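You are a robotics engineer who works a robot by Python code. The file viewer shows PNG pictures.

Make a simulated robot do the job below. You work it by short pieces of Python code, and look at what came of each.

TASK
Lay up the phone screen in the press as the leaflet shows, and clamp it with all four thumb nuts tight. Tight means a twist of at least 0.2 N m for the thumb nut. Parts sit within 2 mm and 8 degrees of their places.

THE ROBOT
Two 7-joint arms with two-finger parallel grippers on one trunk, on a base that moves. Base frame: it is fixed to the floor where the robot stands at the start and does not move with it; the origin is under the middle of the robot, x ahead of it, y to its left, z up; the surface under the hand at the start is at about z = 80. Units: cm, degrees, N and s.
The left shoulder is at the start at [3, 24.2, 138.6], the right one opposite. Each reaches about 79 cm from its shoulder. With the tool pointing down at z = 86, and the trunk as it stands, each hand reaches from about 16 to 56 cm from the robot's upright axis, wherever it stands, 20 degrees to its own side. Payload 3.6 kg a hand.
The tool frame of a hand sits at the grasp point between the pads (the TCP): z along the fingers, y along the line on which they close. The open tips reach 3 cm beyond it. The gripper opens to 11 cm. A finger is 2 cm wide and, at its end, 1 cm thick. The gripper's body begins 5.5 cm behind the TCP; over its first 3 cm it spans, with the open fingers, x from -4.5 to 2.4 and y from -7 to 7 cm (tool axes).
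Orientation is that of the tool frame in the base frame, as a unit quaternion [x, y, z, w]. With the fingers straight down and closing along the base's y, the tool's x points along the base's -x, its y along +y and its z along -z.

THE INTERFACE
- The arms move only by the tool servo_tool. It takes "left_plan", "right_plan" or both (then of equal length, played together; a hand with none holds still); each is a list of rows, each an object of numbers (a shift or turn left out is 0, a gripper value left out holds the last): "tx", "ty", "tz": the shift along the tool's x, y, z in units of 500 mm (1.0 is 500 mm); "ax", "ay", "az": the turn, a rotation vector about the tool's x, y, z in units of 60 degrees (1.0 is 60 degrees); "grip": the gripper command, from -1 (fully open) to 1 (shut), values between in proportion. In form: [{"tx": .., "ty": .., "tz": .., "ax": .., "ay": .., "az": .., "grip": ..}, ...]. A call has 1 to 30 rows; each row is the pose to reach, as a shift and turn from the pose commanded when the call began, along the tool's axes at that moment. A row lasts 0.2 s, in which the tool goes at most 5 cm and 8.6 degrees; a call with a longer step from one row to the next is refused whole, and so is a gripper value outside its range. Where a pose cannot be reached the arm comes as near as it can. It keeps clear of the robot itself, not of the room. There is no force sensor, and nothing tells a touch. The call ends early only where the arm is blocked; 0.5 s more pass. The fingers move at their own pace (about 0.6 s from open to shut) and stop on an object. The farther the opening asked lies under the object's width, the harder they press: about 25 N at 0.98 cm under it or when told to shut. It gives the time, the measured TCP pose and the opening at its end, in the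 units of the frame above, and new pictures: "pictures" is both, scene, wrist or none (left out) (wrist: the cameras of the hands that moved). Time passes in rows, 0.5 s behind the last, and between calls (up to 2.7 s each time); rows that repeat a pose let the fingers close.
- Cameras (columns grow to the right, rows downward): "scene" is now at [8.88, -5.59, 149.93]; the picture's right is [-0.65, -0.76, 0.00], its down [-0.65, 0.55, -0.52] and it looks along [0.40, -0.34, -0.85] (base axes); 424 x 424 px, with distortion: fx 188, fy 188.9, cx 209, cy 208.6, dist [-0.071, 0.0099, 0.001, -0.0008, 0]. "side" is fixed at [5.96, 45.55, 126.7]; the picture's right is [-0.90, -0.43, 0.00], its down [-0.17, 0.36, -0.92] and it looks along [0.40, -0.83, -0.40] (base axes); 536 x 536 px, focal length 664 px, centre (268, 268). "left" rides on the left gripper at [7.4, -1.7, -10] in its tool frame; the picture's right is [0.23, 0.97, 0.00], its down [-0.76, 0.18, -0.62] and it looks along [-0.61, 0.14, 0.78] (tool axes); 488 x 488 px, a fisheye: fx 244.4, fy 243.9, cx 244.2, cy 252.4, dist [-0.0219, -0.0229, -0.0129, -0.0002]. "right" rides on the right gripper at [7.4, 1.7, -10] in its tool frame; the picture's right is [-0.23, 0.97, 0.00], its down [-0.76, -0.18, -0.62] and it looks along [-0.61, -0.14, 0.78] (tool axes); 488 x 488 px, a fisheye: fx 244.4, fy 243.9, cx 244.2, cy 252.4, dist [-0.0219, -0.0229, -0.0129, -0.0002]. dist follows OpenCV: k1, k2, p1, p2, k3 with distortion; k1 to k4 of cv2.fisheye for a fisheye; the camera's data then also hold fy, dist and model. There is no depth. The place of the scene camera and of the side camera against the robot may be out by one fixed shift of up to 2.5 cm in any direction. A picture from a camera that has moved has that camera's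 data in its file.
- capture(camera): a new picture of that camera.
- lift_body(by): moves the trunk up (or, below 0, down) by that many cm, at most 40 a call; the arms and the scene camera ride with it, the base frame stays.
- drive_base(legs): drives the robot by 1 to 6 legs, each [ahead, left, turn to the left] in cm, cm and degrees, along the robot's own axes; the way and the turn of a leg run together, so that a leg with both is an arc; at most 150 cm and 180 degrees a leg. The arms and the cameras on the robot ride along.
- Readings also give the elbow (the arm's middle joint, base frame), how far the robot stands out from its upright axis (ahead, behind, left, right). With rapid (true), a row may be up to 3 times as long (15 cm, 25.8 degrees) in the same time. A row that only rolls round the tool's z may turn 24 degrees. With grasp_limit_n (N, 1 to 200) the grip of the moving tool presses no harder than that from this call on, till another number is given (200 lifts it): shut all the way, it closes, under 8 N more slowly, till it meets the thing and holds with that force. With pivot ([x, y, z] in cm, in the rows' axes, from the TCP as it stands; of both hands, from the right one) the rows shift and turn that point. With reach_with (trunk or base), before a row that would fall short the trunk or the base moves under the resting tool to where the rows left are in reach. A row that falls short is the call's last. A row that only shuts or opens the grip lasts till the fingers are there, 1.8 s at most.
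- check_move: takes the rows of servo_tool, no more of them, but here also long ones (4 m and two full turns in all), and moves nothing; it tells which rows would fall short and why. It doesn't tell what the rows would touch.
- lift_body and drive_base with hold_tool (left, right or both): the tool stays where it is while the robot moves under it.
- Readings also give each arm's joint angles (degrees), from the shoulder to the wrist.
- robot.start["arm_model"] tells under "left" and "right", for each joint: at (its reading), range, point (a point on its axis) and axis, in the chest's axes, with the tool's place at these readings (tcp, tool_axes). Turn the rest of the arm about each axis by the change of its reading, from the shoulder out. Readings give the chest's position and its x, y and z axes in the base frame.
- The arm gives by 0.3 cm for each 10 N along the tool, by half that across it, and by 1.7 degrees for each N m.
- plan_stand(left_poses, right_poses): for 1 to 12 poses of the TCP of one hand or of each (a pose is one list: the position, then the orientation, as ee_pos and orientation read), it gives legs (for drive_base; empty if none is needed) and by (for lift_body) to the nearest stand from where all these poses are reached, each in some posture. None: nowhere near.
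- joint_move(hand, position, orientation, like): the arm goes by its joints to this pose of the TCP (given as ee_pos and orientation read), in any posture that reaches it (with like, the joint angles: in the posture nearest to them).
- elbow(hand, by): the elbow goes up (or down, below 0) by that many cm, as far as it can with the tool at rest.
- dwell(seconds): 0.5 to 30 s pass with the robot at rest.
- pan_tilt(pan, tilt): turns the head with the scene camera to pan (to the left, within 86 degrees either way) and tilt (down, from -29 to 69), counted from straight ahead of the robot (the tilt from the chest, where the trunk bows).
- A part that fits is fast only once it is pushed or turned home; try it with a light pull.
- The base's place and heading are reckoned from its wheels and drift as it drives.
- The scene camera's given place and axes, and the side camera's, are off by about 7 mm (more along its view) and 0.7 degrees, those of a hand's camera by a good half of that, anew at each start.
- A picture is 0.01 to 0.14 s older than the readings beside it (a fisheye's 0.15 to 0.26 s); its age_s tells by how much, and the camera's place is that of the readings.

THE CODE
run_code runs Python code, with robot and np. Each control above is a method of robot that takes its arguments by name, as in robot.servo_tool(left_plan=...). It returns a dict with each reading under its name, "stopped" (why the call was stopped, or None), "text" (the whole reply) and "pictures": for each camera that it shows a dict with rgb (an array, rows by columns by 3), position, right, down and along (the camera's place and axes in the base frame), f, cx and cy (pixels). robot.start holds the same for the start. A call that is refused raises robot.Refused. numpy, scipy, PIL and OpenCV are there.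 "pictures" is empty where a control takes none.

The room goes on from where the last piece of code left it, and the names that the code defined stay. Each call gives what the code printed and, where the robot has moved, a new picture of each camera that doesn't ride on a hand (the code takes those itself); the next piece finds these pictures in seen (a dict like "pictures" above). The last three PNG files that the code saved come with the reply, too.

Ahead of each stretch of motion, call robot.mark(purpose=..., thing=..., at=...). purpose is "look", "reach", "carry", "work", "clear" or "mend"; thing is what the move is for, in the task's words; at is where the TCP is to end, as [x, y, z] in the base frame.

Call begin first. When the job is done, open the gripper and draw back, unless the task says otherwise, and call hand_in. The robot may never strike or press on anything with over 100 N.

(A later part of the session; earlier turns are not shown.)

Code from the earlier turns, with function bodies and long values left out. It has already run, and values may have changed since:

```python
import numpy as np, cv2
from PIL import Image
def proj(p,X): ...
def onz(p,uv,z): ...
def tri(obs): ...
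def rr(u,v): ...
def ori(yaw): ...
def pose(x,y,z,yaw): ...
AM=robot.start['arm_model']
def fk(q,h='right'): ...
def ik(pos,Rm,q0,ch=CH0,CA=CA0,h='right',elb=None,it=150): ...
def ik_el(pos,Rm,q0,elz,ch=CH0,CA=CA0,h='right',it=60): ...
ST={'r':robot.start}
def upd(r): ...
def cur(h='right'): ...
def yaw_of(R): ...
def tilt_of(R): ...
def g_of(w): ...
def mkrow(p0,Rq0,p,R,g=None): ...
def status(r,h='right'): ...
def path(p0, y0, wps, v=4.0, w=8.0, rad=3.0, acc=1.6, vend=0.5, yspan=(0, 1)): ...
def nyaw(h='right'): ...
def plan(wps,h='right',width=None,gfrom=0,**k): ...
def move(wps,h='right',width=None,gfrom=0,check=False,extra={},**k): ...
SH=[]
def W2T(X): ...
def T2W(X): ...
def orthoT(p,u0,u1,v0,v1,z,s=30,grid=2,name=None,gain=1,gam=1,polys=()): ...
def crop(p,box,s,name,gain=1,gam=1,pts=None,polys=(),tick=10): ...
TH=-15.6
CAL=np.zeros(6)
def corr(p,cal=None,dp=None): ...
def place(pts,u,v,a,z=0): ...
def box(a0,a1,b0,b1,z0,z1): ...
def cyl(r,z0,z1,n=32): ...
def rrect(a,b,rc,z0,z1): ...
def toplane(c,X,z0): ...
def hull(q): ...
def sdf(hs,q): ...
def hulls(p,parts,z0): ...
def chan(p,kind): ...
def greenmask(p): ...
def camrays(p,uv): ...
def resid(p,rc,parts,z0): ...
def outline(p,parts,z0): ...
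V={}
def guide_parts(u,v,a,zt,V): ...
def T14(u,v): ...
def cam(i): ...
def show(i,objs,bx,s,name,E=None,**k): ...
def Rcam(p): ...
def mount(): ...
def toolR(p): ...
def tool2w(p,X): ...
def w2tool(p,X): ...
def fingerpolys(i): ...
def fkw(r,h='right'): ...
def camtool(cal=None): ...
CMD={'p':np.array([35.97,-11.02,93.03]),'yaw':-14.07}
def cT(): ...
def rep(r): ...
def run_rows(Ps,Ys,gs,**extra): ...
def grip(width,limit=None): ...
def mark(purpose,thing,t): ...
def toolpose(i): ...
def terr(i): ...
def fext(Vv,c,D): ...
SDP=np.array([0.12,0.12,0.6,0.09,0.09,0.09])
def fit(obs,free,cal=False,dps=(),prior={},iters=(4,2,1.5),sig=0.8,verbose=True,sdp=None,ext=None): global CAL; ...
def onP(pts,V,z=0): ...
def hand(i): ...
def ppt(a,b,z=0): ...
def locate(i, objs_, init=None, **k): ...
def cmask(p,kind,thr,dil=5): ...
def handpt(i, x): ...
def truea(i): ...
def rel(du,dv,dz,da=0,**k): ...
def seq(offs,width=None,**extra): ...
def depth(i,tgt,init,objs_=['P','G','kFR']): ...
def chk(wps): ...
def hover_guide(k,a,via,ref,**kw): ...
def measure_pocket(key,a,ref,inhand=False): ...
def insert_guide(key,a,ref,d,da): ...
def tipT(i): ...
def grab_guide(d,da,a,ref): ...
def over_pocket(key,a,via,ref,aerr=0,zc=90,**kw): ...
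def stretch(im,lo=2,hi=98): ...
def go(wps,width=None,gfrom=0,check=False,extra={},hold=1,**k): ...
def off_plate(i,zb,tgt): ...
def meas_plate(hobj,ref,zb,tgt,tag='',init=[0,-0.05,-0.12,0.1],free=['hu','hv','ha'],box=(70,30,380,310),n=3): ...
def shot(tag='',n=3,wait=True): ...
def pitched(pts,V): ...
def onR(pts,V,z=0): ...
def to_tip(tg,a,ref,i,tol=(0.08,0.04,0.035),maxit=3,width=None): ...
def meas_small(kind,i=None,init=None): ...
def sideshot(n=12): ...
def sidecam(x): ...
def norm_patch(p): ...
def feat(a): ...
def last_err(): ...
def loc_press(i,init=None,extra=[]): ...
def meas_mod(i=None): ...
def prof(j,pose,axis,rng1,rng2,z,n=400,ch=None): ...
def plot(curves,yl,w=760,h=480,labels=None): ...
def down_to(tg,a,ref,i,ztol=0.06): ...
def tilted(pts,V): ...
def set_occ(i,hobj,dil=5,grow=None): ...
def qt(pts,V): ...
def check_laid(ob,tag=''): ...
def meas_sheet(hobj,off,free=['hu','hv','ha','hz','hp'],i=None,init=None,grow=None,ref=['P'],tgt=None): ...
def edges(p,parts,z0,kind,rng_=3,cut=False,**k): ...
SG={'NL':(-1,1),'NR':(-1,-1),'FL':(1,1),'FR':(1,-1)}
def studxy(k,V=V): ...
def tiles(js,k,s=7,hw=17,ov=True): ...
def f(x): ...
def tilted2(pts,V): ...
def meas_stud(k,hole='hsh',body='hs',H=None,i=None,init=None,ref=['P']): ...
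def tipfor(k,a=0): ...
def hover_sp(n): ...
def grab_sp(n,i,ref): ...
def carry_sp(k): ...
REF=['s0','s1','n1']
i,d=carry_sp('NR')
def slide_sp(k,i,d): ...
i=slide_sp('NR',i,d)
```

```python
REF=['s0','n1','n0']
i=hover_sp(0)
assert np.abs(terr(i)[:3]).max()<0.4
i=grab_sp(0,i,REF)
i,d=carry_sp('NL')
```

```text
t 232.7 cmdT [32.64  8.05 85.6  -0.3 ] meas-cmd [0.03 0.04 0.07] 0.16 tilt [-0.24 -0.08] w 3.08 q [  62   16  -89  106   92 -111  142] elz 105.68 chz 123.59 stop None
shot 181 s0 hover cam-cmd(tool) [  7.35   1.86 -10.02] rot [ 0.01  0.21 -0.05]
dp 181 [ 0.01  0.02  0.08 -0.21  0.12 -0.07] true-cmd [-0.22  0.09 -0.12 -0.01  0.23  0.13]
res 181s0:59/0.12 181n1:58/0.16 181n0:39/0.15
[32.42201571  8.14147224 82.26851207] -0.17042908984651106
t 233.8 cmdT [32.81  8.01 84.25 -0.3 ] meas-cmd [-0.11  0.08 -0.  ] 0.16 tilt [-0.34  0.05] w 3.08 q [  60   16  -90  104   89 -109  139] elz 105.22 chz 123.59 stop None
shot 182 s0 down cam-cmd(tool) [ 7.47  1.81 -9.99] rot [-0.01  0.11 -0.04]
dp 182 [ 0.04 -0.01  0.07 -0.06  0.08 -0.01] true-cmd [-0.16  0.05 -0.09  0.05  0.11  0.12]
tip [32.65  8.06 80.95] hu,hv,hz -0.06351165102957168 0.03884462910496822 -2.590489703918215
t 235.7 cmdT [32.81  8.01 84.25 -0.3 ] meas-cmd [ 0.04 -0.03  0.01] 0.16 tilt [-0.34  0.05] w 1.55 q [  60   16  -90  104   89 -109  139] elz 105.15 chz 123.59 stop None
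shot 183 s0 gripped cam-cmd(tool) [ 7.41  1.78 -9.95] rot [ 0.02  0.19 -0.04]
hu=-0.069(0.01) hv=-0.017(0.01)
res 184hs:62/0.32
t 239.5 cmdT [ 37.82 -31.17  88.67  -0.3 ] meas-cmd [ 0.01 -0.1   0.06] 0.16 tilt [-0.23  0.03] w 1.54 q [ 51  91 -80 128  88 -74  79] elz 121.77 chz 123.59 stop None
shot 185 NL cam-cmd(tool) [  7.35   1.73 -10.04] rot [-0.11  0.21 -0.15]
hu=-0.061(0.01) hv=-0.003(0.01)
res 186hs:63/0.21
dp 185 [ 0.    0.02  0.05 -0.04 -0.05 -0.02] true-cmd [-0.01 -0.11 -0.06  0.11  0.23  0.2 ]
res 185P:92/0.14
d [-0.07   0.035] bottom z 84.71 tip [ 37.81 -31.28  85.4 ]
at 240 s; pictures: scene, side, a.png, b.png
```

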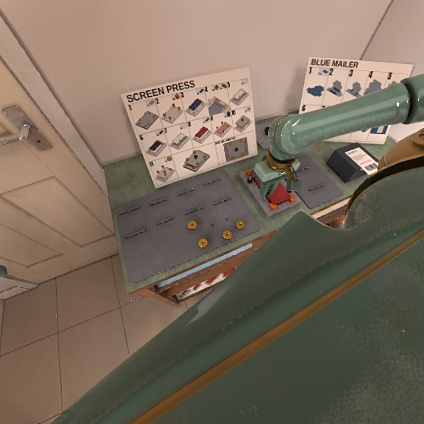

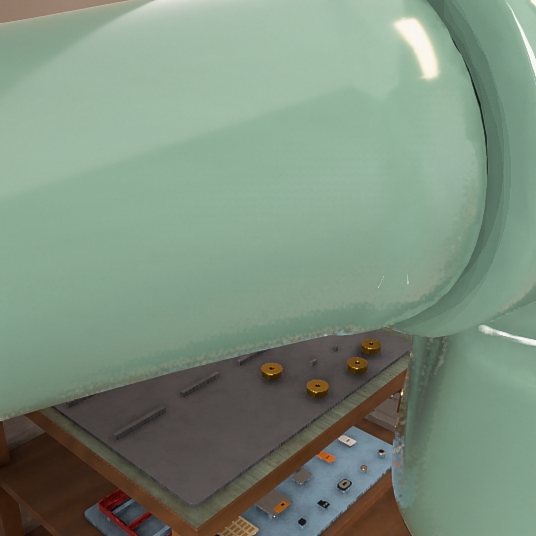

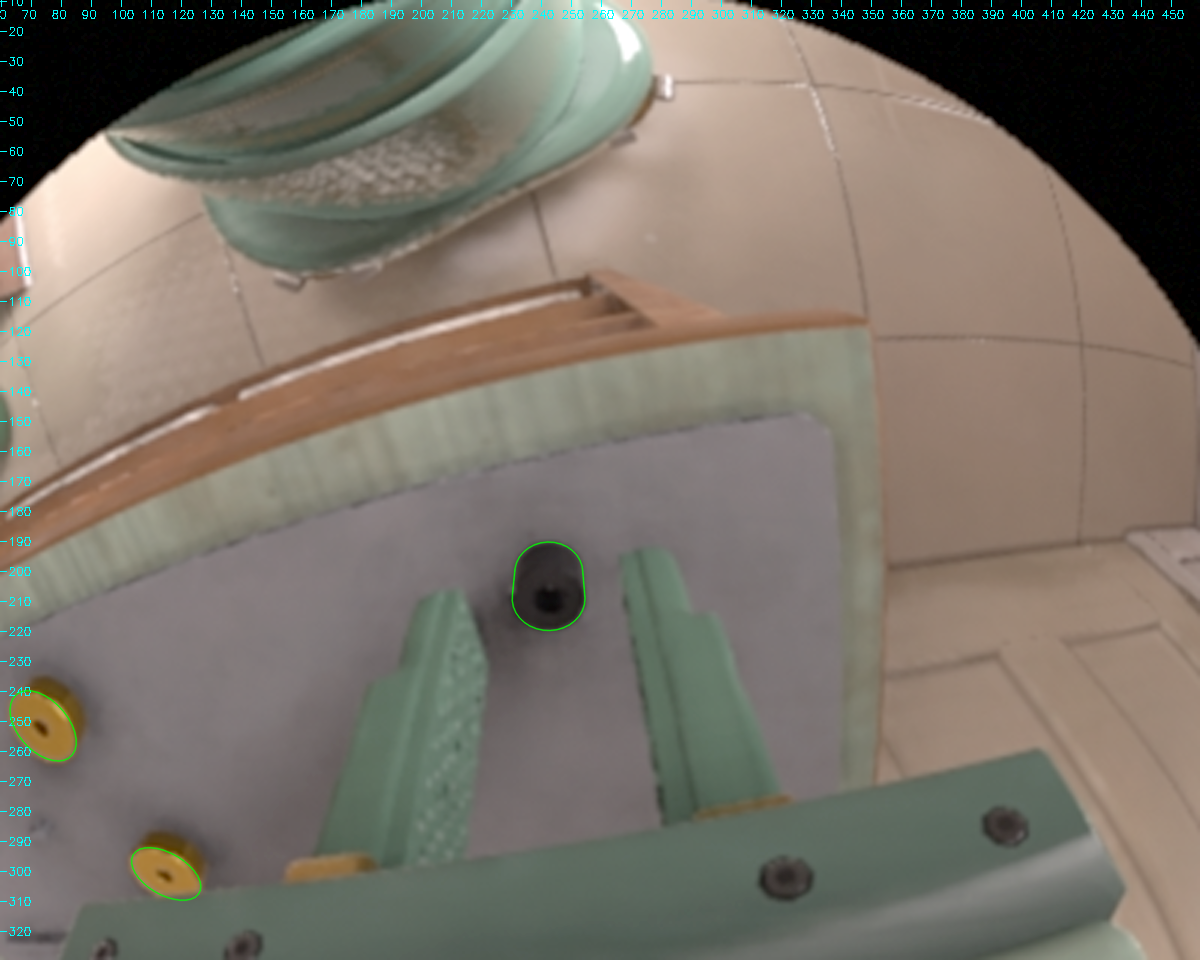

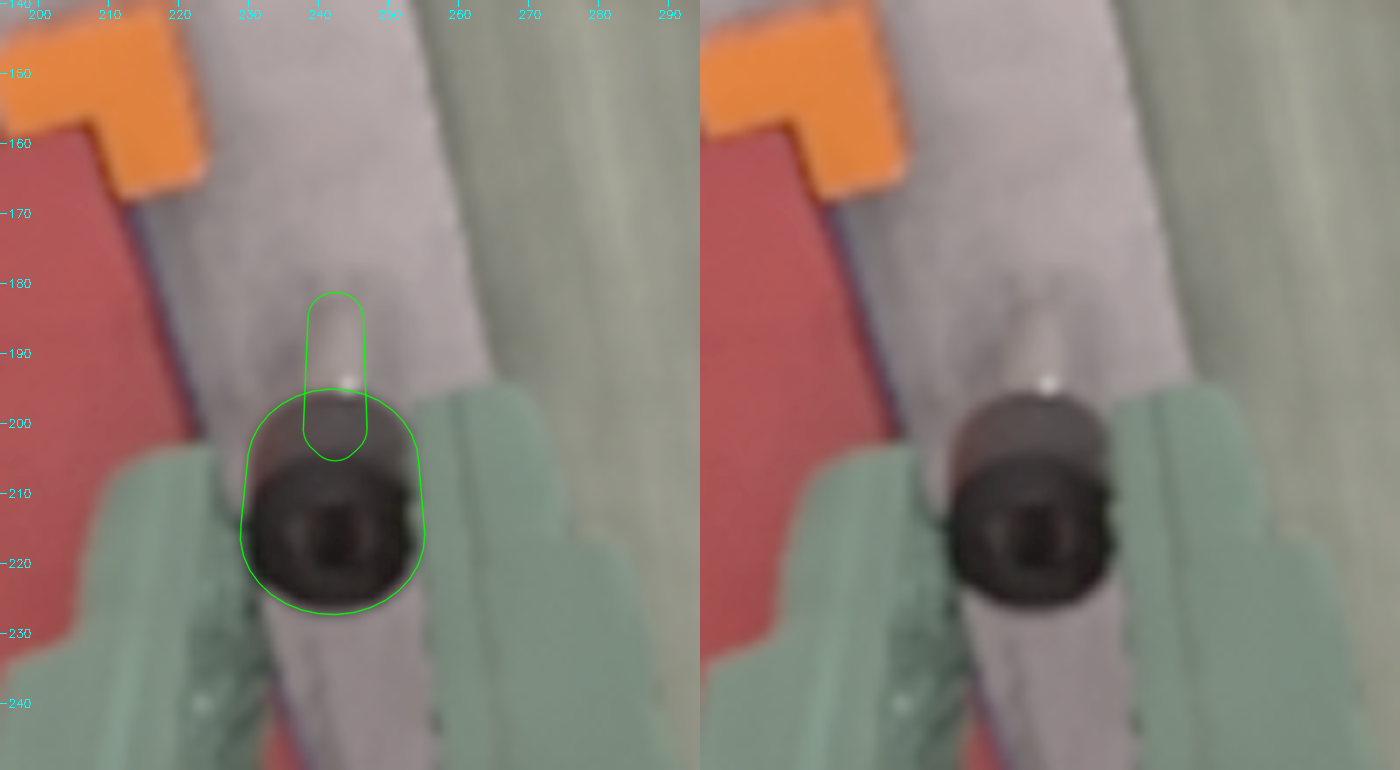

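```python
i=slide_sp('NL',i,d+[0.04,0.03])
```

```text
t 240.8 cmdT [ 37.75 -31.17  87.82  -0.3 ] meas-cmd [-0.09 -0.05 -0.04] 0.16 tilt [-0.23  0.03] w 1.54 q [ 50  90 -81 127  86 -73  80] elz 121.41 chz 123.59 stop None
shot 187 NL cam-cmd(tool) [  7.42   1.76 -10.13] rot [ 0.03  0.23 -0.16]
hu=-0.063(0.01) hv=-0.003(0.01)
res 188hs:63/0.19
dp 187 [ 0.05  0.   -0.1  -0.   -0.02 -0.14] true-cmd [-0.05 -0.08 -0.09  0.02  0.25  0.06]
res 187P:91/0.19
d [0.038 0.006] bottom z 83.83 tip [ 37.7  -31.25  84.53]
t 242.2 cmdT [ 37.77 -31.16  86.08  -0.3 ] meas-cmd [-0.03  0.02 -0.1 ] 0.03 tilt [-0.23  0.03] w 1.54 q [ 48  88 -82 125  83 -70  79] elz 120.45 chz 123.59 stop None
t 242.9 cmdT [ 37.77 -31.16  86.08  -0.3 ] meas-cmd [-0.05  0.06 -0.07] 0.03 tilt [-0.23  0.03] w 3.09 q [ 48  88 -82 125  83 -70  80] elz 120.45 chz 123.59 stop None
shot 189 NL spacer laid cam-cmd(tool) [ 7.35  1.75 -9.87] rot [-0.1   0.27 -0.14]
dp 189 [ 0.02 -0.03 -0.03  0.02  0.02 -0.06] true-cmd [ 0.02 -0.01 -0.27  0.13  0.24  0.11]
res 189P:120/0.23
zNL=82.646(0.03)
res 189pNL:52/0.12
[ 37.79119764 -31.17465755  82.59117664]
at 243 s; pictures: scene, side, b.png, a.png
```

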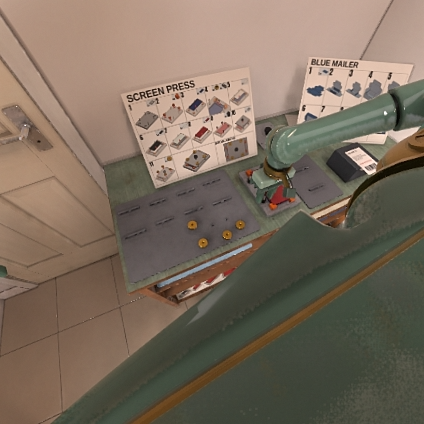

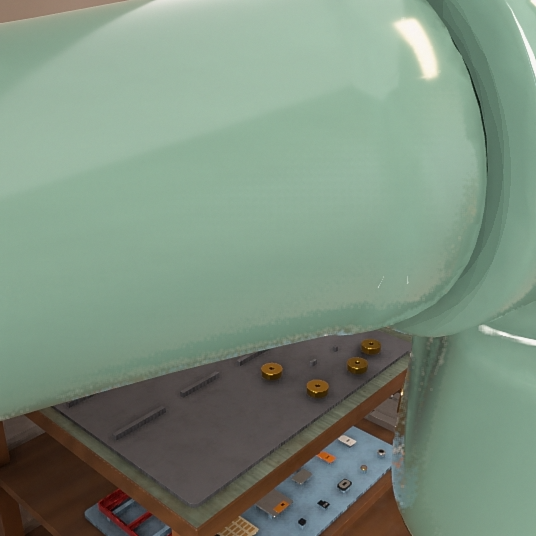

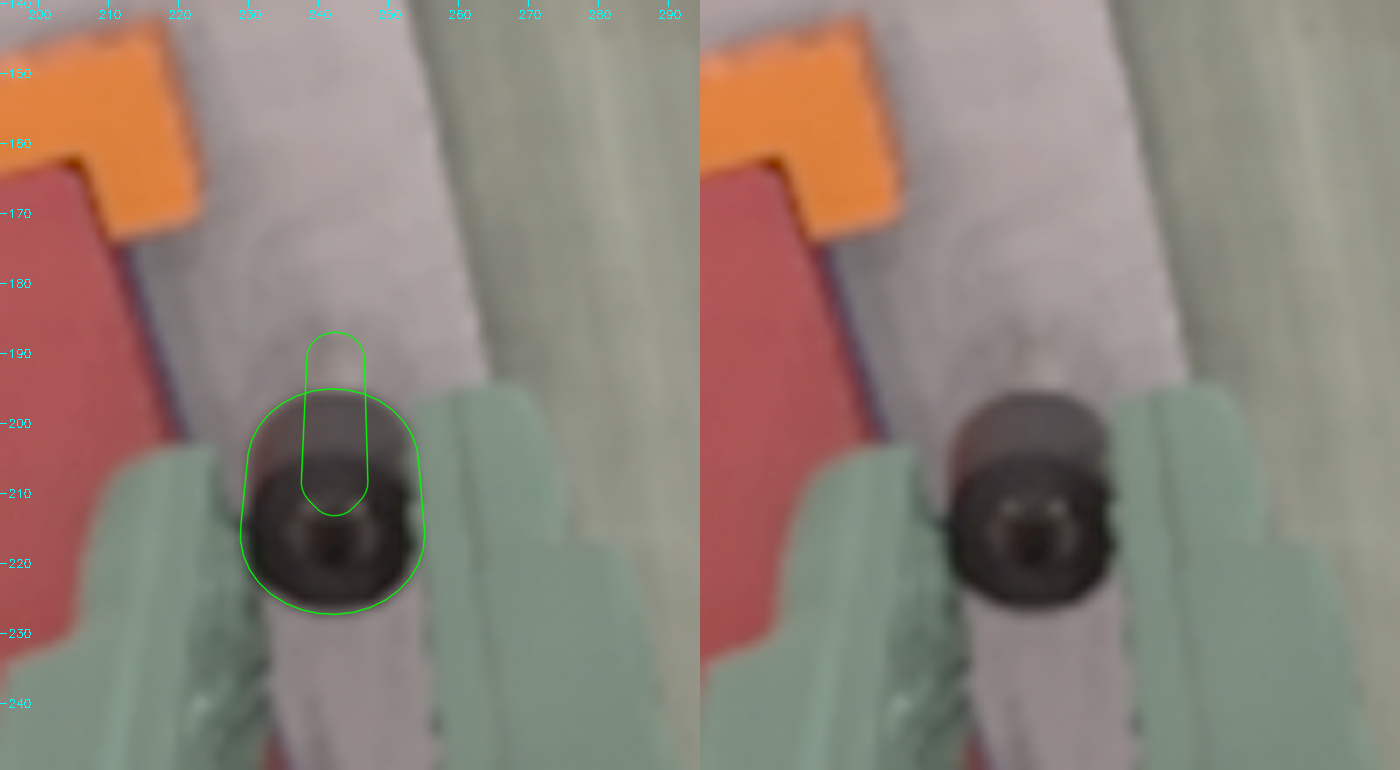

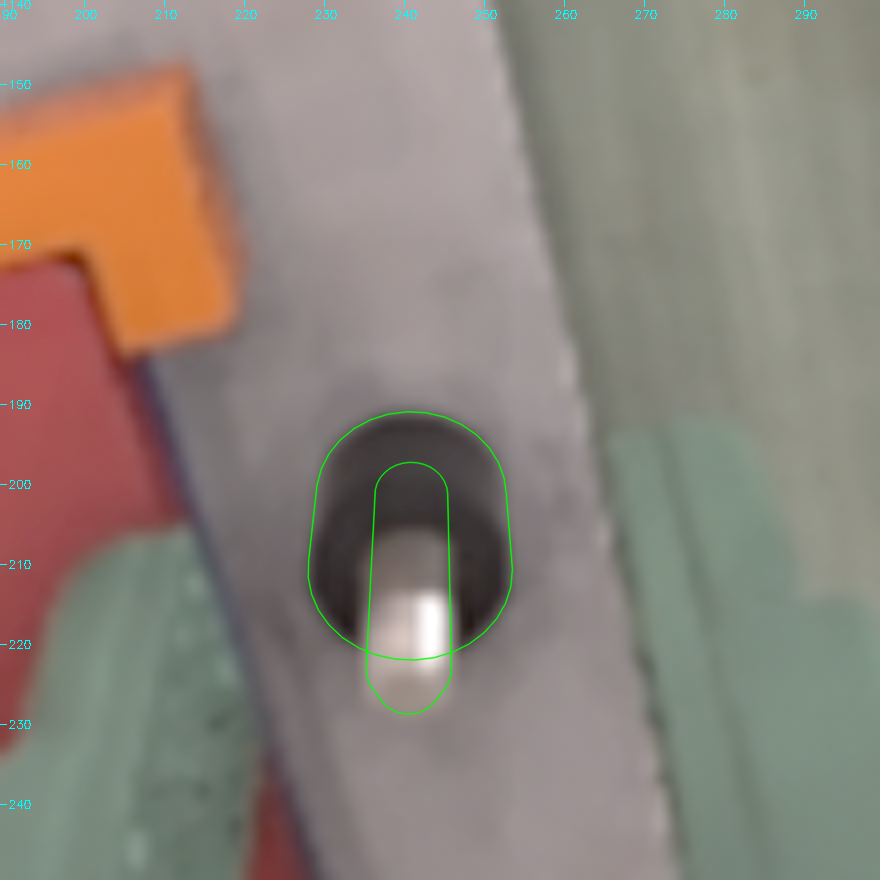

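```python
KN=np.array([66,-52,82.])
for j in range(len(SH)):
    if 'cmd' in SH[j] or j<3:
        try:
            p=cam(j) if 'cmd' in SH[j] else SH[j]
        except Exception as e: continue
        uv=proj(p,T2W(KN))
        if np.hypot(*(uv-[244,250]))<235 and (uv[1]<300-(uv[0]-217)*0.18 or uv[0]<70 or uv[0]>430 or j<3): print(j,SH[j].get('tag'),np.round(uv),end='; ')
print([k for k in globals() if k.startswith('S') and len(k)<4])
def scene(n=10):
    ps=[robot.capture(camera='scene')['pictures']['scene'] for _ in range(n)];p=dict(ps[-1]);ims=[np.array(a['rgb'],float) for a in ps];m=np.mean([a.mean() for a in ims])
    p['rgb']=np.clip(np.mean([a*m/a.mean() for a in ims],0)+0.5,0,255).astype(np.uint8);return p
print(ST['r'].keys()); print(ST['r']['text'])
```

```text
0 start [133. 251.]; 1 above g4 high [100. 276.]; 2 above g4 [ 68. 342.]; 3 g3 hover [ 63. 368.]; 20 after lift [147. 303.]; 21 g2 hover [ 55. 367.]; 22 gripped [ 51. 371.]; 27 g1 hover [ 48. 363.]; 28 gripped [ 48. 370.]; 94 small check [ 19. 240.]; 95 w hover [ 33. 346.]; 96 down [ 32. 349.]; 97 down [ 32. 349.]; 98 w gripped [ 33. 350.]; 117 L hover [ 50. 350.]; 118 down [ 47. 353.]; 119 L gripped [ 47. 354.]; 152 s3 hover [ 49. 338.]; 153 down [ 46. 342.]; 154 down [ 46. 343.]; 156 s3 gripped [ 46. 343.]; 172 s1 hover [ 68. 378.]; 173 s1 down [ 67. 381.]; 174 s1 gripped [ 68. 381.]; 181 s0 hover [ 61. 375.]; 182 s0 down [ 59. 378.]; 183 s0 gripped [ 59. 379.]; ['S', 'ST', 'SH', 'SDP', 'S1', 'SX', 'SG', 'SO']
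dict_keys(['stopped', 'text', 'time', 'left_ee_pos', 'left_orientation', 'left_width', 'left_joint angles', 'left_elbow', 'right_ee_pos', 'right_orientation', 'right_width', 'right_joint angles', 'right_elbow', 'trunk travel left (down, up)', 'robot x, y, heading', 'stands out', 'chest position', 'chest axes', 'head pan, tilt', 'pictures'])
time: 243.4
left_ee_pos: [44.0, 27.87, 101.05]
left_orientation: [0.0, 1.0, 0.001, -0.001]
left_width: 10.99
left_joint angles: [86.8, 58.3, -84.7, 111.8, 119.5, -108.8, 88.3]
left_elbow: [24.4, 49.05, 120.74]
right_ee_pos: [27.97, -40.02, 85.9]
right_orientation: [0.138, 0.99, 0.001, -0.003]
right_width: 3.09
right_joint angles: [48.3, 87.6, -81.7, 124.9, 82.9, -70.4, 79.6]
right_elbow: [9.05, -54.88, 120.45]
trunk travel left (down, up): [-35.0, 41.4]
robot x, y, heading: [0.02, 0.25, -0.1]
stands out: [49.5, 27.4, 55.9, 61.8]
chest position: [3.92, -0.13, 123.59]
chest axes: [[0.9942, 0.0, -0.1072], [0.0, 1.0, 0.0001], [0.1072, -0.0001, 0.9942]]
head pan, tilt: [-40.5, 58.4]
at 243 s; pictures: none, as the robot has not moved
```

```python
crop(SH[20],(0,200,300,340),5,'a.png',gam=0.8)
crop(SH[94],(0,140,200,330),6,'b.png',gam=0.8)
a=crop(SH[0],(60,170,260,320),5,None,gam=0.8)
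Image.fromarray(a).save('c.png')
```

```text
at 243 s; pictures: a.png, b.png, c.png
```

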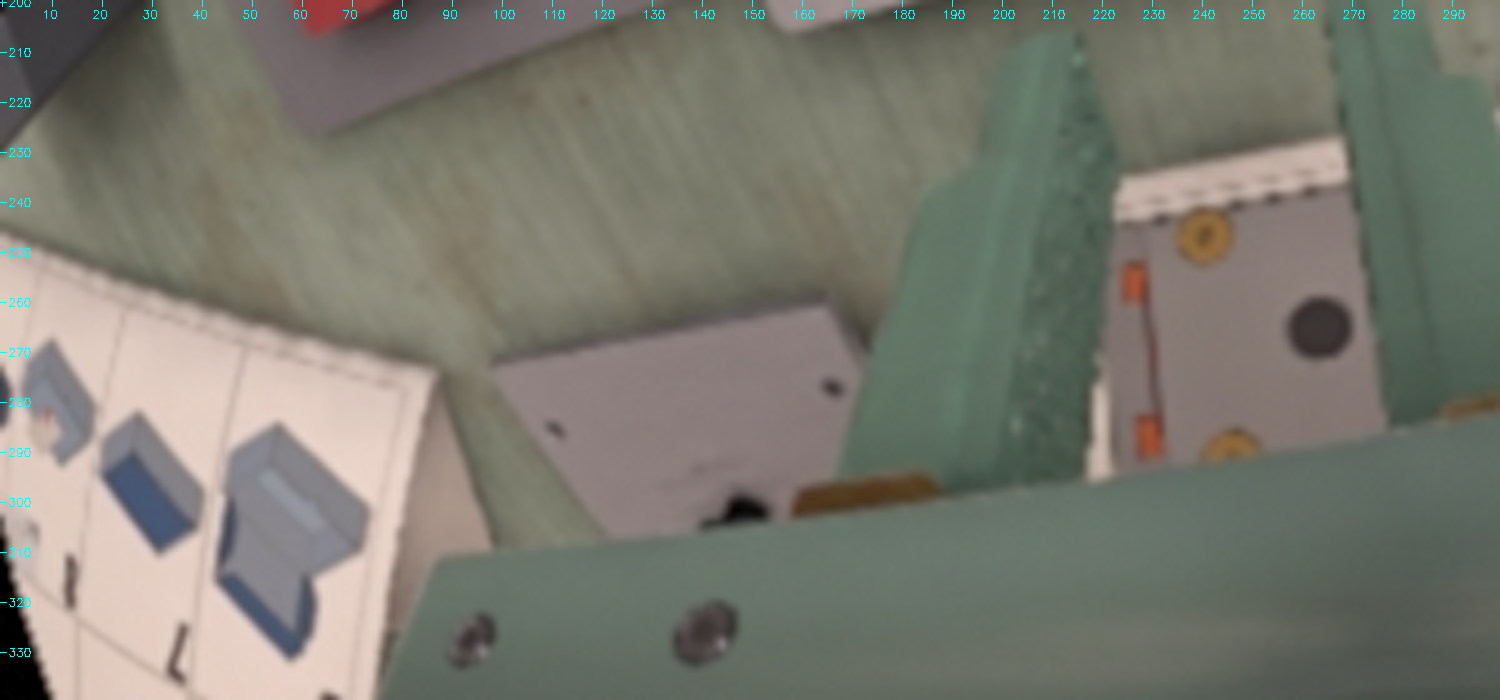

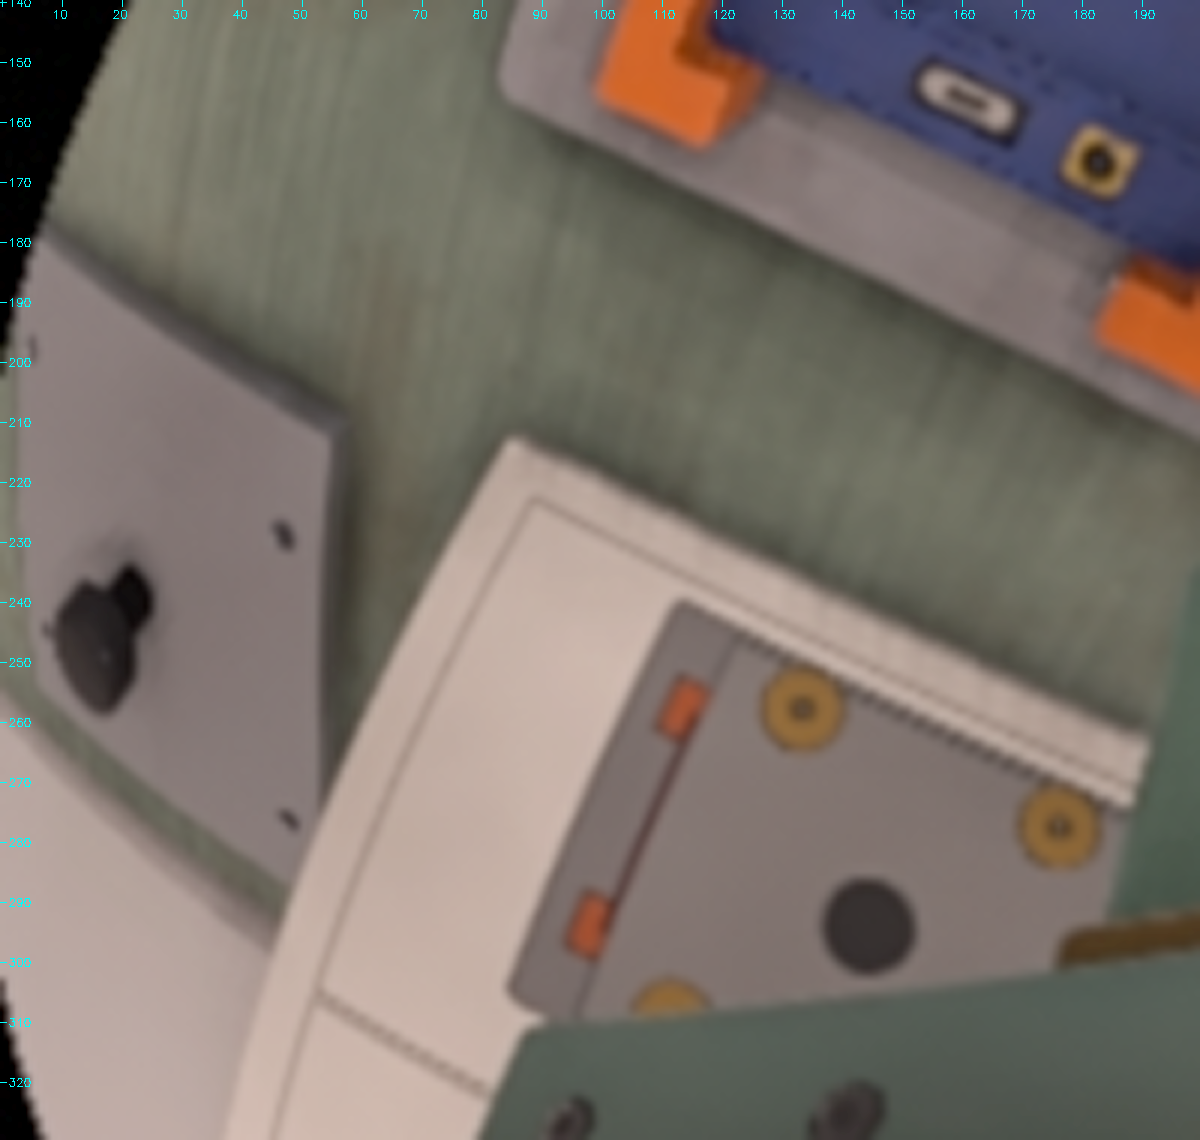

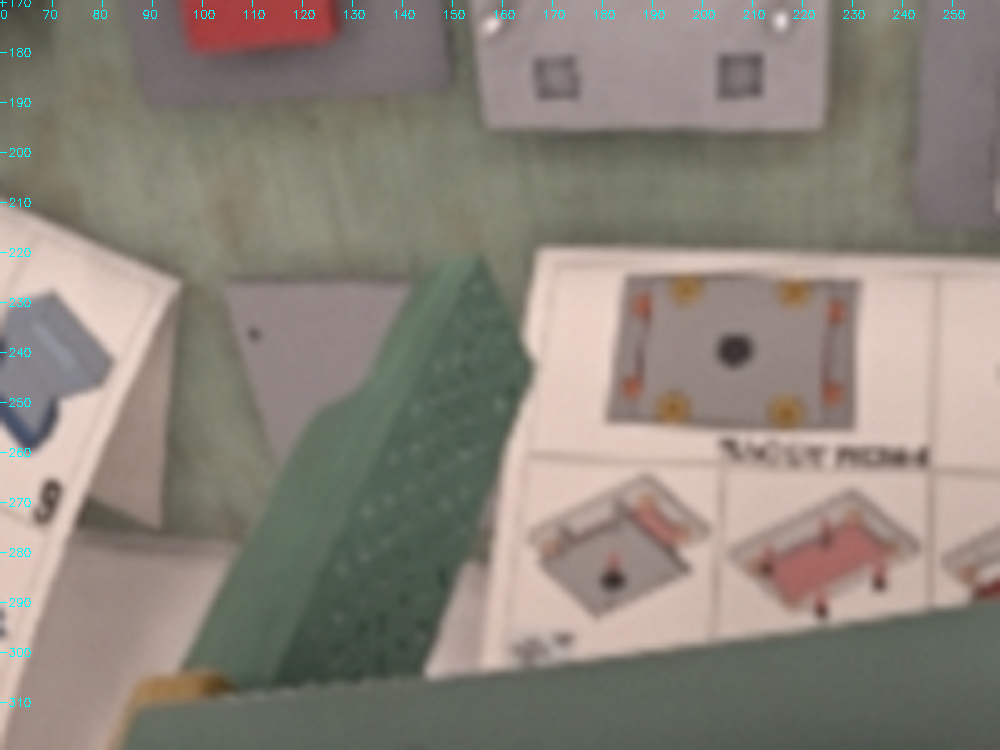

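```python
c20,c94,c0=cam(20),cam(94),cam(0)
X,r=tri([(c20,(166,277)),(c94,(47,228.7))]);print('hole NL',W2T(X),r)
X,r=tri([(c20,(110.7,285.6)),(c0,(110.2,236.2)),(c94,(5,197.5))]);print('hole NR',W2T(X),r)
X,r=tri([(c20,(165,260.5)),(c94,(55,212))]);print('corner NL',W2T(X),r)
for z in (80.8,):
    for nm,p,uv in [('hNL',c94,(47,228.7)),('hNL',c20,(166,277)),('hNR',c20,(110.7,285.6)),('hNR',c0,(110.2,236.2)),('hFL',c94,(47.8,276.2)),('hFR',c94,(7.5,244.5)),('knobbase',c94,(21.5,238.5)),('cNL',c20,(165,260.5)),('cNR',c20,(98,273)),('cFR',c94,(6,254)),('cF',c94,(48,288))]:
        print(nm,np.round(W2T(onz(p,uv,z)),2))
for nm,p,uv in [('wall',c94,(30,283)),('wall',c94,(45,294)),('wall',c0,(100,277.5)),('leaf corner',c94,(86,212)),('leaf',c0,(167.5,219.5)),('blue',c20,(87,274)),('blue',c0,(95.5,226)),('blue back',c0,(92,275))]:
    print(nm,np.round(W2T(onz(p,uv,80.05)),2))
SC=scene();print({k:v for k,v in SC.items() if k!='rgb'})
crop(SC,(225,45,345,175),8,'a.png',gam=0.8)
print(robot.start.keys())
crop(robot.start['pictures']['scene'],(200,45,345,195),7,'b.png',gam=0.8)
```

```text
hole NL [ 62.69501238 -47.2249827   80.62481697] [array([ 0., -0.]), array([-0., -0.])]
hole NR [ 62.78964917 -58.09330094  80.3757267 ] [array([-0.2, -0. ]), array([0.1, 0.1]), array([ 0.1, -0.2])]
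corner NL [ 60.26865369 -46.4140057   80.05355933] [array([-0.2,  0. ]), array([0.2, 0.1])]
hNL [ 62.49 -47.09  80.8 ]
hNL [ 62.55 -47.11  80.8 ]
hNR [ 62.45 -57.59  80.8 ]
hNR [ 62.45 -57.81  80.8 ]
hFL [ 71.38 -47.27  80.8 ]
hFR [ 71.13 -57.59  80.8 ]
knobbase [ 67.17 -52.72  80.8 ]
cNL [ 59.73 -45.93  80.8 ]
cNR [ 59.55 -58.35  80.8 ]
cFR [ 74.05 -58.85  80.8 ]
cF [ 74.43 -47.52  80.8 ]
wall [ 78.17 -52.88  80.05]
wall [ 78.32 -49.1   80.05]
wall [ 77.77 -67.16  80.05]
leaf corner [ 58.19 -42.18  80.05]
leaf [ 58.33 -42.31  80.05]
blue [ 59.83 -61.82  80.05]
blue [ 59.95 -61.99  80.05]
blue back [ 77.02 -69.95  80.05]
{'position': array([ 12.54,  -5.58, 134.75]), 'right': array([-6.491e-01, -7.607e-01,  2.000e-04]), 'down': array([-0.6484,  0.5531, -0.5231]), 'along': array([ 0.3978, -0.3397, -0.8523]), 'f': 188.0, 'cx': 209.0, 'cy': 208.6, 'fy': 188.9, 'dist': array([-0.071 ,  0.0099,  0.001 , -0.0008,  0.    ]), 'model': 'radial', 'age_s': 0.02}
dict_keys(['stopped', 'text', 'time', 'left_ee_pos', 'left_orientation', 'left_width', 'left_joint angles', 'left_elbow', 'right_ee_pos', 'right_orientation', 'right_width', 'right_joint angles', 'right_elbow', 'trunk travel left (down, up)', 'robot x, y, heading', 'stands out', 'chest position', 'chest axes', 'head pan, tilt', 'pictures', 'arm_model'])
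at 243 s; pictures: a.png, b.png
```

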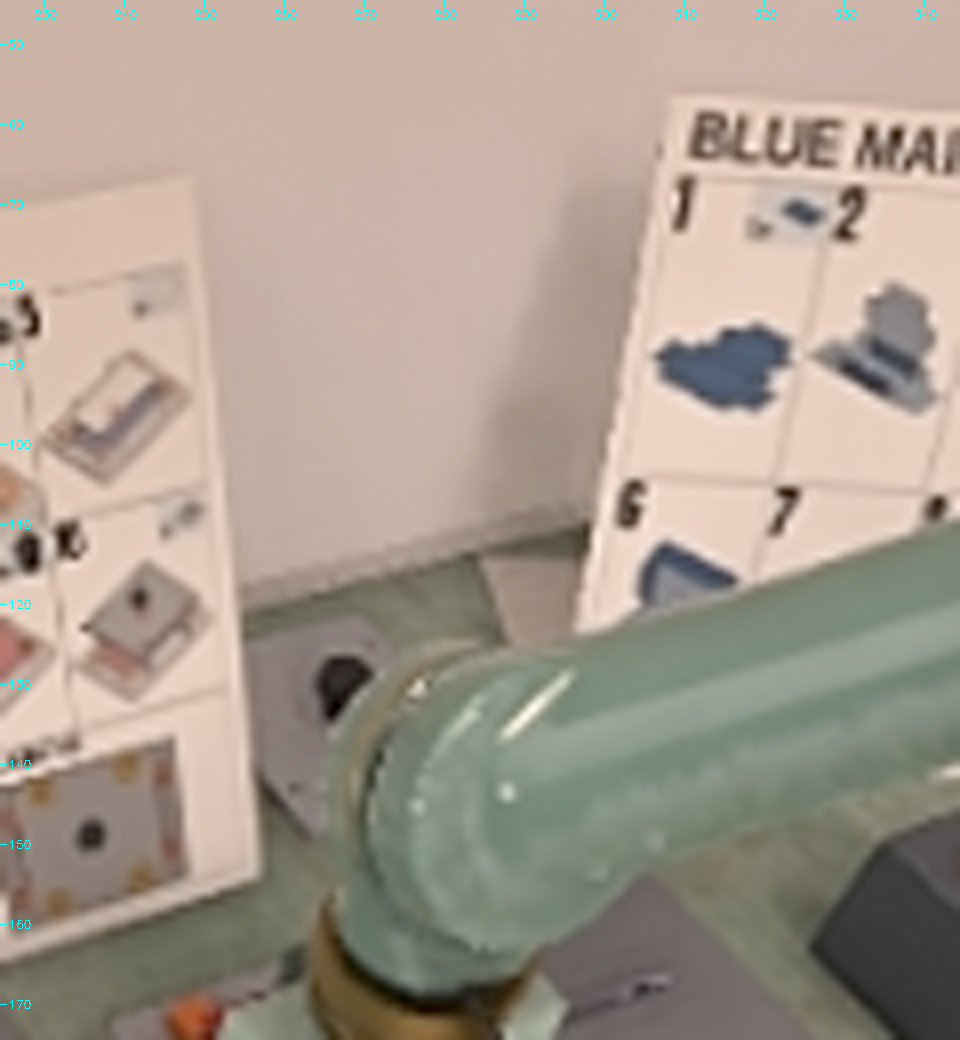

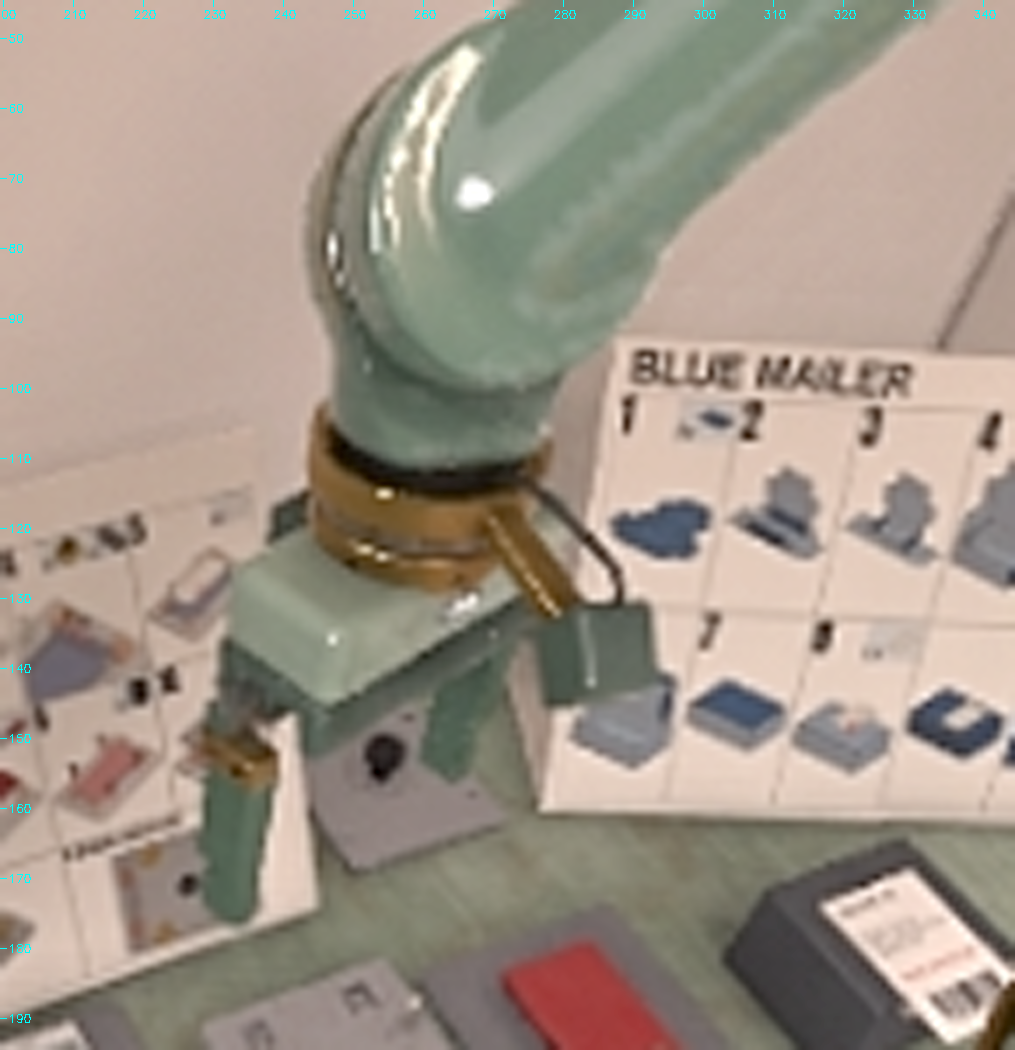

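```python
Image.fromarray(np.hstack([crop(SH[j],(0,0,488,340),1.6,None,gam=0.7) for j in (176,26)])).save('a.png')
Image.fromarray(np.hstack([crop(SH[j],(0,0,488,400),1.6,None,gam=0.7) for j in (0,32)])).save('b.png')
def pose(u,v,z,a): return [float(x) for x in np.r_[T2W(np.array([u,v,z],float)),ori(a+TH).as_quat()]]
kn=[pose(67.2,-52.7,84.6,0),pose(67.2,-52.7,90,0)]
pr=[pose(42.1,-36.6,87,0),pose(42.1,-36.6,91,0)]
nu=[pose(39.2,-6.8,84,0),pose(32,-15,84,0)]
for nm,ps in [('knob',kn),('knob+press',kn+pr),('all',kn+pr+nu)]:
    r=robot.plan_stand(right_poses=ps);print(nm,r['text'])
chk([[67.2,-52.7,90,0],[67.2,-52.7,84.6,0]])
```

```text
knob legs: [[-7.5, -30.0, 0.0]]
by: -20.0
knob+press legs: [[-7.5, -22.5, 0.0]]
by: -30.0
all legs: [[-7.5, -30.0, 0.0]]
by: -20.0
right hand would fall short: row 1, 2 (row 1: the arm is stretched; short by 5.0 cm and 0.0 degrees; the last pose is in reach with the trunk moved by -15.0 cm; with reach_with the robot looks for a place from which the rows are in reach)
at 243 s; pictures: scene, side, a.png, b.png
```

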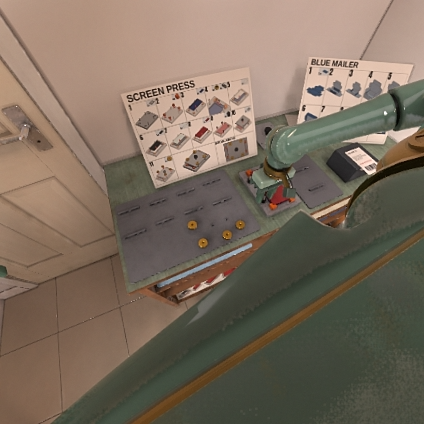

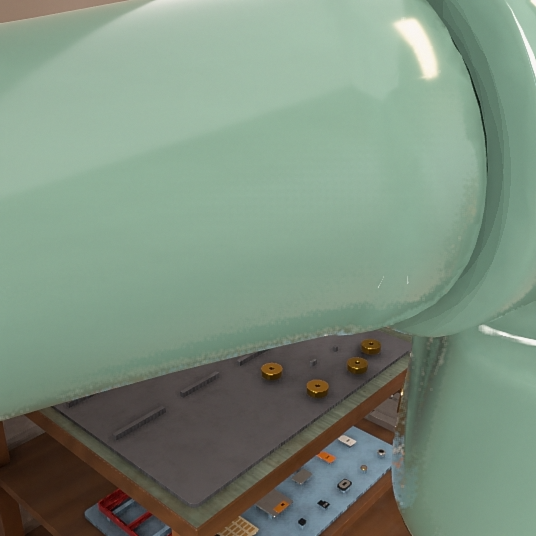

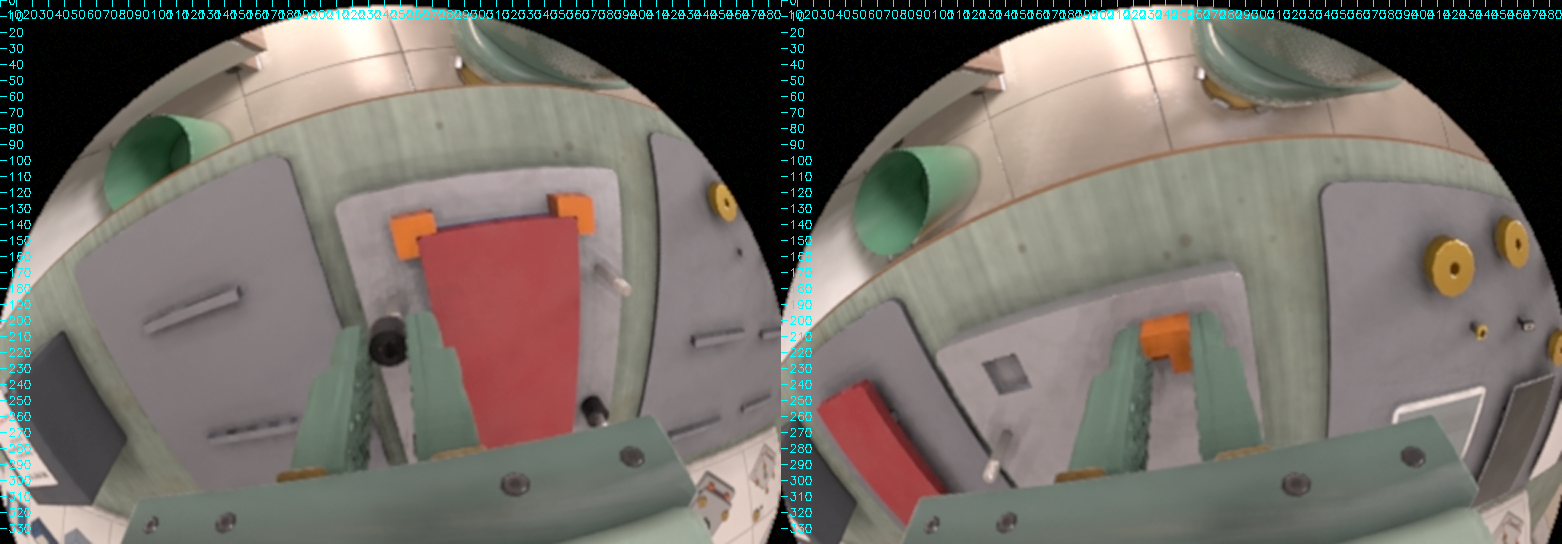

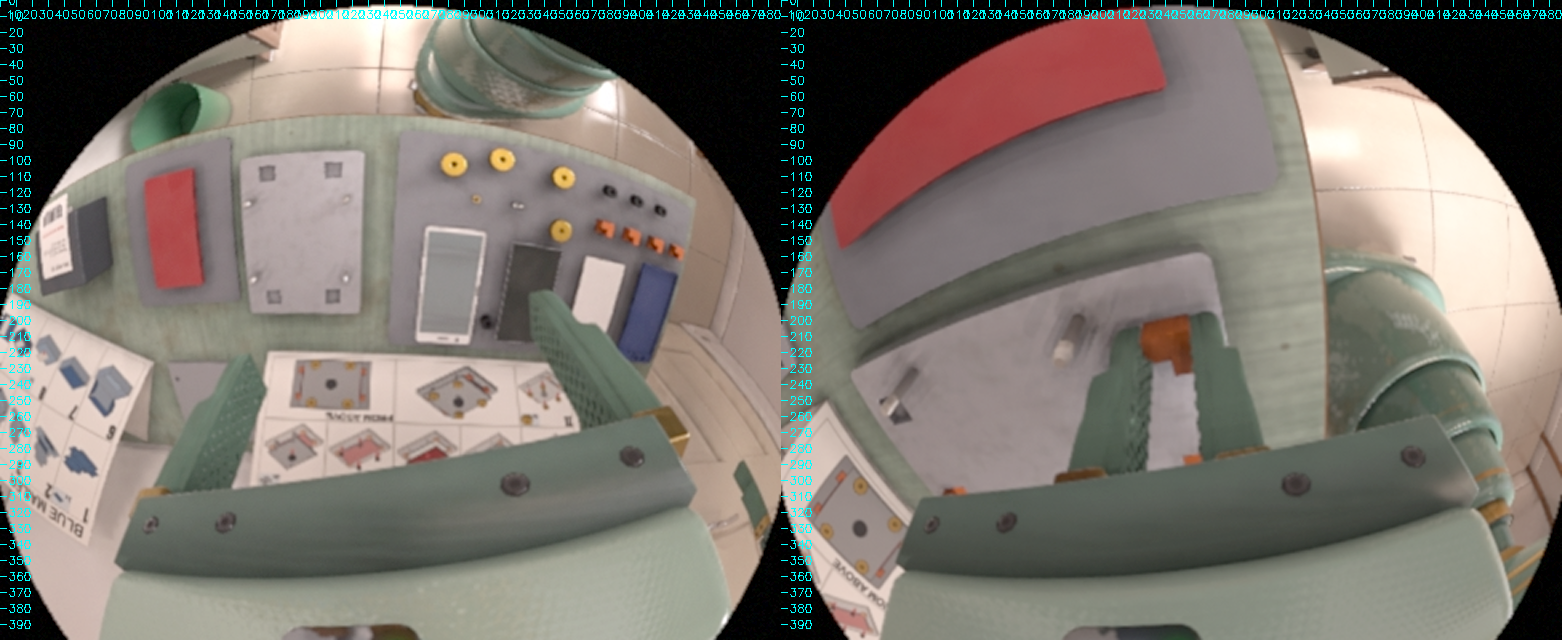

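```python
for uv in [(122,110),(118,100),(112,122)]:print('bin',np.round(W2T(onz(cam(26),uv,0)),1))
for uv in [(138,55),(136,35)]:print('furn',np.round(W2T(onz(cam(26),uv,0)),1))
for uv in [(180,95),(205,94),(230,86),(260,70),(295,53),(308,38)]:print('base',np.round(W2T(onz(cam(163),uv,4)),1))
for uv in [(100,185),(250,132),(400,117)]:print('edge',np.round(W2T(onz(cam(163),uv,80.05)),1))
for uv in [(278,98),(200,120),(100,162)]:print('lowfront',[np.round(W2T(onz(cam(163),uv,z)),1) for z in (0,)])
p,R_,pts,axs=fk(ST['r']['right_joint angles']);print(np.linalg.norm(pts[1]-pts[3]),np.linalg.norm(pts[3]-pts[5]),np.linalg.norm(pts[5]-p),AM['right']['range'])
def rel_stand(w,st):
    # target (u,v,z,a) seen from a robot shifted by du,dv and turned by th
    q=place([[w[0]-st[0],w[1]-st[1],w[2]]],0,0,-st[2])[0];return [q[0],q[1],q[2],w[3]-st[2]]
def chk2(wps,st):
    rows=[mkrow(CMD['p'],ori(CMD['yaw']),T2W(np.array(w[:3],float)),ori(w[3]+TH)) for w in [rel_stand(x,st) for x in wps]]
    return robot.check_move(right_plan=rows)['text']
r=ST['r'];ch=np.array(r['chest position']);CA=np.array(r['chest axes']).T
for st in [(0,-12,0),(0,-16,0),(0,-20,0),(0,-25,0),(0,-12,15),(0,-16,15),(0,-20,15),(0,-20,-15)]:
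    w=rel_stand([67.2,-52.7,84.6,0],st);q,e,el=ik_el(T2W(np.array(w[:3])),ori(w[3]+TH).as_matrix(),[50,70,-80,60,100,-70,50],116,ch,CA)
    print(st,np.round(q),round(e,2),'|',chk2([[50,-45,92,0],[67.2,-52.7,92,0],[67.2,-52.7,84.6,0],[67.2,-52.7,90,0],[42,-36.6,90,0],[42,-36.6,86,0],[32.5,-7.5,88,0],[32.5,-7.5,84,0],[31.9,-15,84,0],[33.3,-20.2,84,0]],st)[:170])
```

```text
bin [ 17.6 -79.    0. ]
bin [ 12.3 -79.3   0. ]
bin [ 20.5 -85.3   0. ]
furn [ -4.4 -65.5   0. ]
furn [-17.3 -64.4   0. ]
base [ 19.3 -20.9   4. ]
base [ 22. -12.   4.]
base [21.5 -2.7  4. ]
base [17.5  9.   4. ]
base [11.9 23.2  4. ]
base [ 4.9 30.   4. ]
edge [ 28.4 -10.8  80. ]
edge [28.2  0.9 80. ]
edge [28.  11.8 80. ]
lowfront [array([29.9, 13.3,  0. ])]
lowfront [array([ 31.7, -17.3,   0. ])]
lowfront [array([ 32.6, -66.8,   0. ])]
31.33345641168523 28.95498186043025 18.997397751820674 [[-66.0, 170.0], [-23.0, 147.0], [-147.0, 147.0], [2.0, 144.0], [-164.0, 164.0], [-164.0, 164.0], [-172.0, 172.0]]
(0, -12, 0) [  85.   38. -147.   21.  164.  -71.    7.] 6.86 | right hand would fall short: row 3, 4 (row 3: the arm is stretched; short by 3.8 cm and 0.0 degrees; another posture of the arm reaches the last pose; with reach_with the
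(0, -16, 0) [  82.   34. -147.   17.  164.  -74.   10.] 3.82 | every row is in reach
(0, -20, 0) [  83.   37. -124.   30.  144.  -72.   22.] 0.0 | every row is in reach
(0, -25, 0) [  82.   37. -113.   37.  130.  -74.   34.] 0.0 | every row is in reach
(0, -12, 15) [ 61.  70. -85.  41. 125. -74.  18.] 0.0 | every row is in reach
(0, -16, 15) [ 59.  71. -79.  50. 118. -75.  28.] 0.0 | every row is in reach
(0, -20, 15) [ 60.  70. -79.  57. 114. -76.  36.] 0.0 | every row is in reach
(0, -20, -15) [  79.    6. -147.    3.  164.  -77.   10.] 4.99 | right hand would fall short: row 2, 3, 4 (row 2: the arm is stretched; short by 2.9 cm and 0.0 degrees; another posture of the arm reaches the last pose; with reach_with
at 243 s; pictures: scene, side
```

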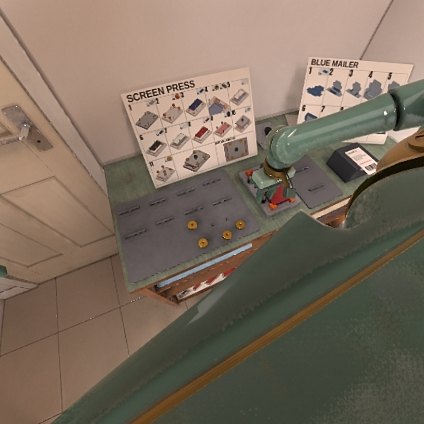

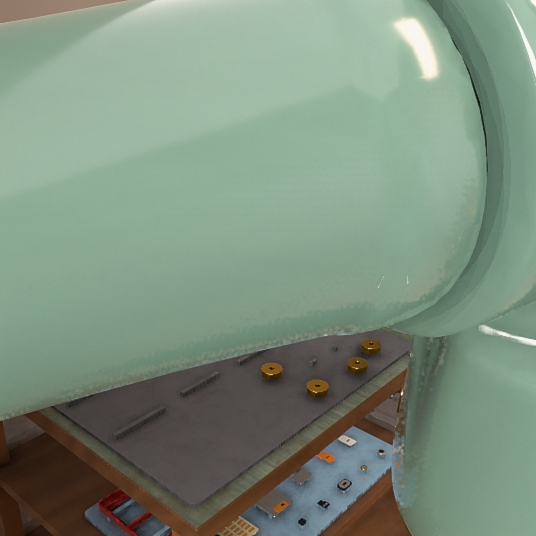

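```python
st=(0,-20,10)
for k in SG:
    u,v=studxy(k);w=rel_stand([u,v,86.6,0],st);q,e,el=ik_el(T2W(np.array(w[:3])),ori(w[3]+TH).as_matrix(),[50,85,-80,120,85,-75,80],120,ch,CA)
    a0=q[6]-165;a1=q[6]+165
    print(k,np.round(q),np.round(W2T(el)),'|',chk2([[u,v,90,0],[u,v,86.6,a0]]+[[u,v,86.6,a] for a in np.linspace(a0,a1,9)[1:]],st)[:200])
w=rel_stand([67.2,-52.7,84.6,0],st);print(np.round(ik_el(T2W(np.array(w[:3])),ori(w[3]+TH).as_matrix(),[50,70,-80,60,100,-70,50],116,ch,CA)[0]))
print(SDP,CAL)
```

```text
NL [  90.   62. -126.  133.   78.  -74.  127.] [ 35. -43. 120.] | right hand would fall short: row 8, 9, 10 (row 8: joint 7 at its end (1 is at the shoulder); short by 0.1 cm and 100.0 degrees; another posture of the arm reaches the last pose; with reach_with the ro
NR [ 22.  87. -59. 135.  76. -75. 102.] [ 23. -51. 120.] | right hand would fall short: row 9, 10 (row 9: joint 7 at its end (1 is at the shoulder); short by 0.0 cm and 55.0 degrees; another posture of the arm reaches the last pose; with reach_with the robot 
FL [  89.   62. -117.  117.   90.  -73.  106.] [ 35. -43. 120.] | right hand would fall short: row 9, 10 (row 9: joint 7 at its end (1 is at the shoulder); short by 0.0 cm and 64.0 degrees; another posture of the arm reaches the last pose; with reach_with the robot 
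FR [  72.   82. -101.  119.   89.  -73.   88.] [ 27. -49. 120.] | right hand would fall short: row 9, 10 (row 9: joint 7 at its end (1 is at the shoulder); short by 0.1 cm and 63.0 degrees; another posture of the arm reaches the last pose; with reach_with the robot 
[ 71.  62. -92.  51. 118. -75.  35.]
[0.12 0.12 0.6  0.09 0.09 0.09] [ 0.21712924  0.1843811   0.24151175 -0.02350177  0.24947056  0.24834473]
at 243 s; pictures: scene, side
```

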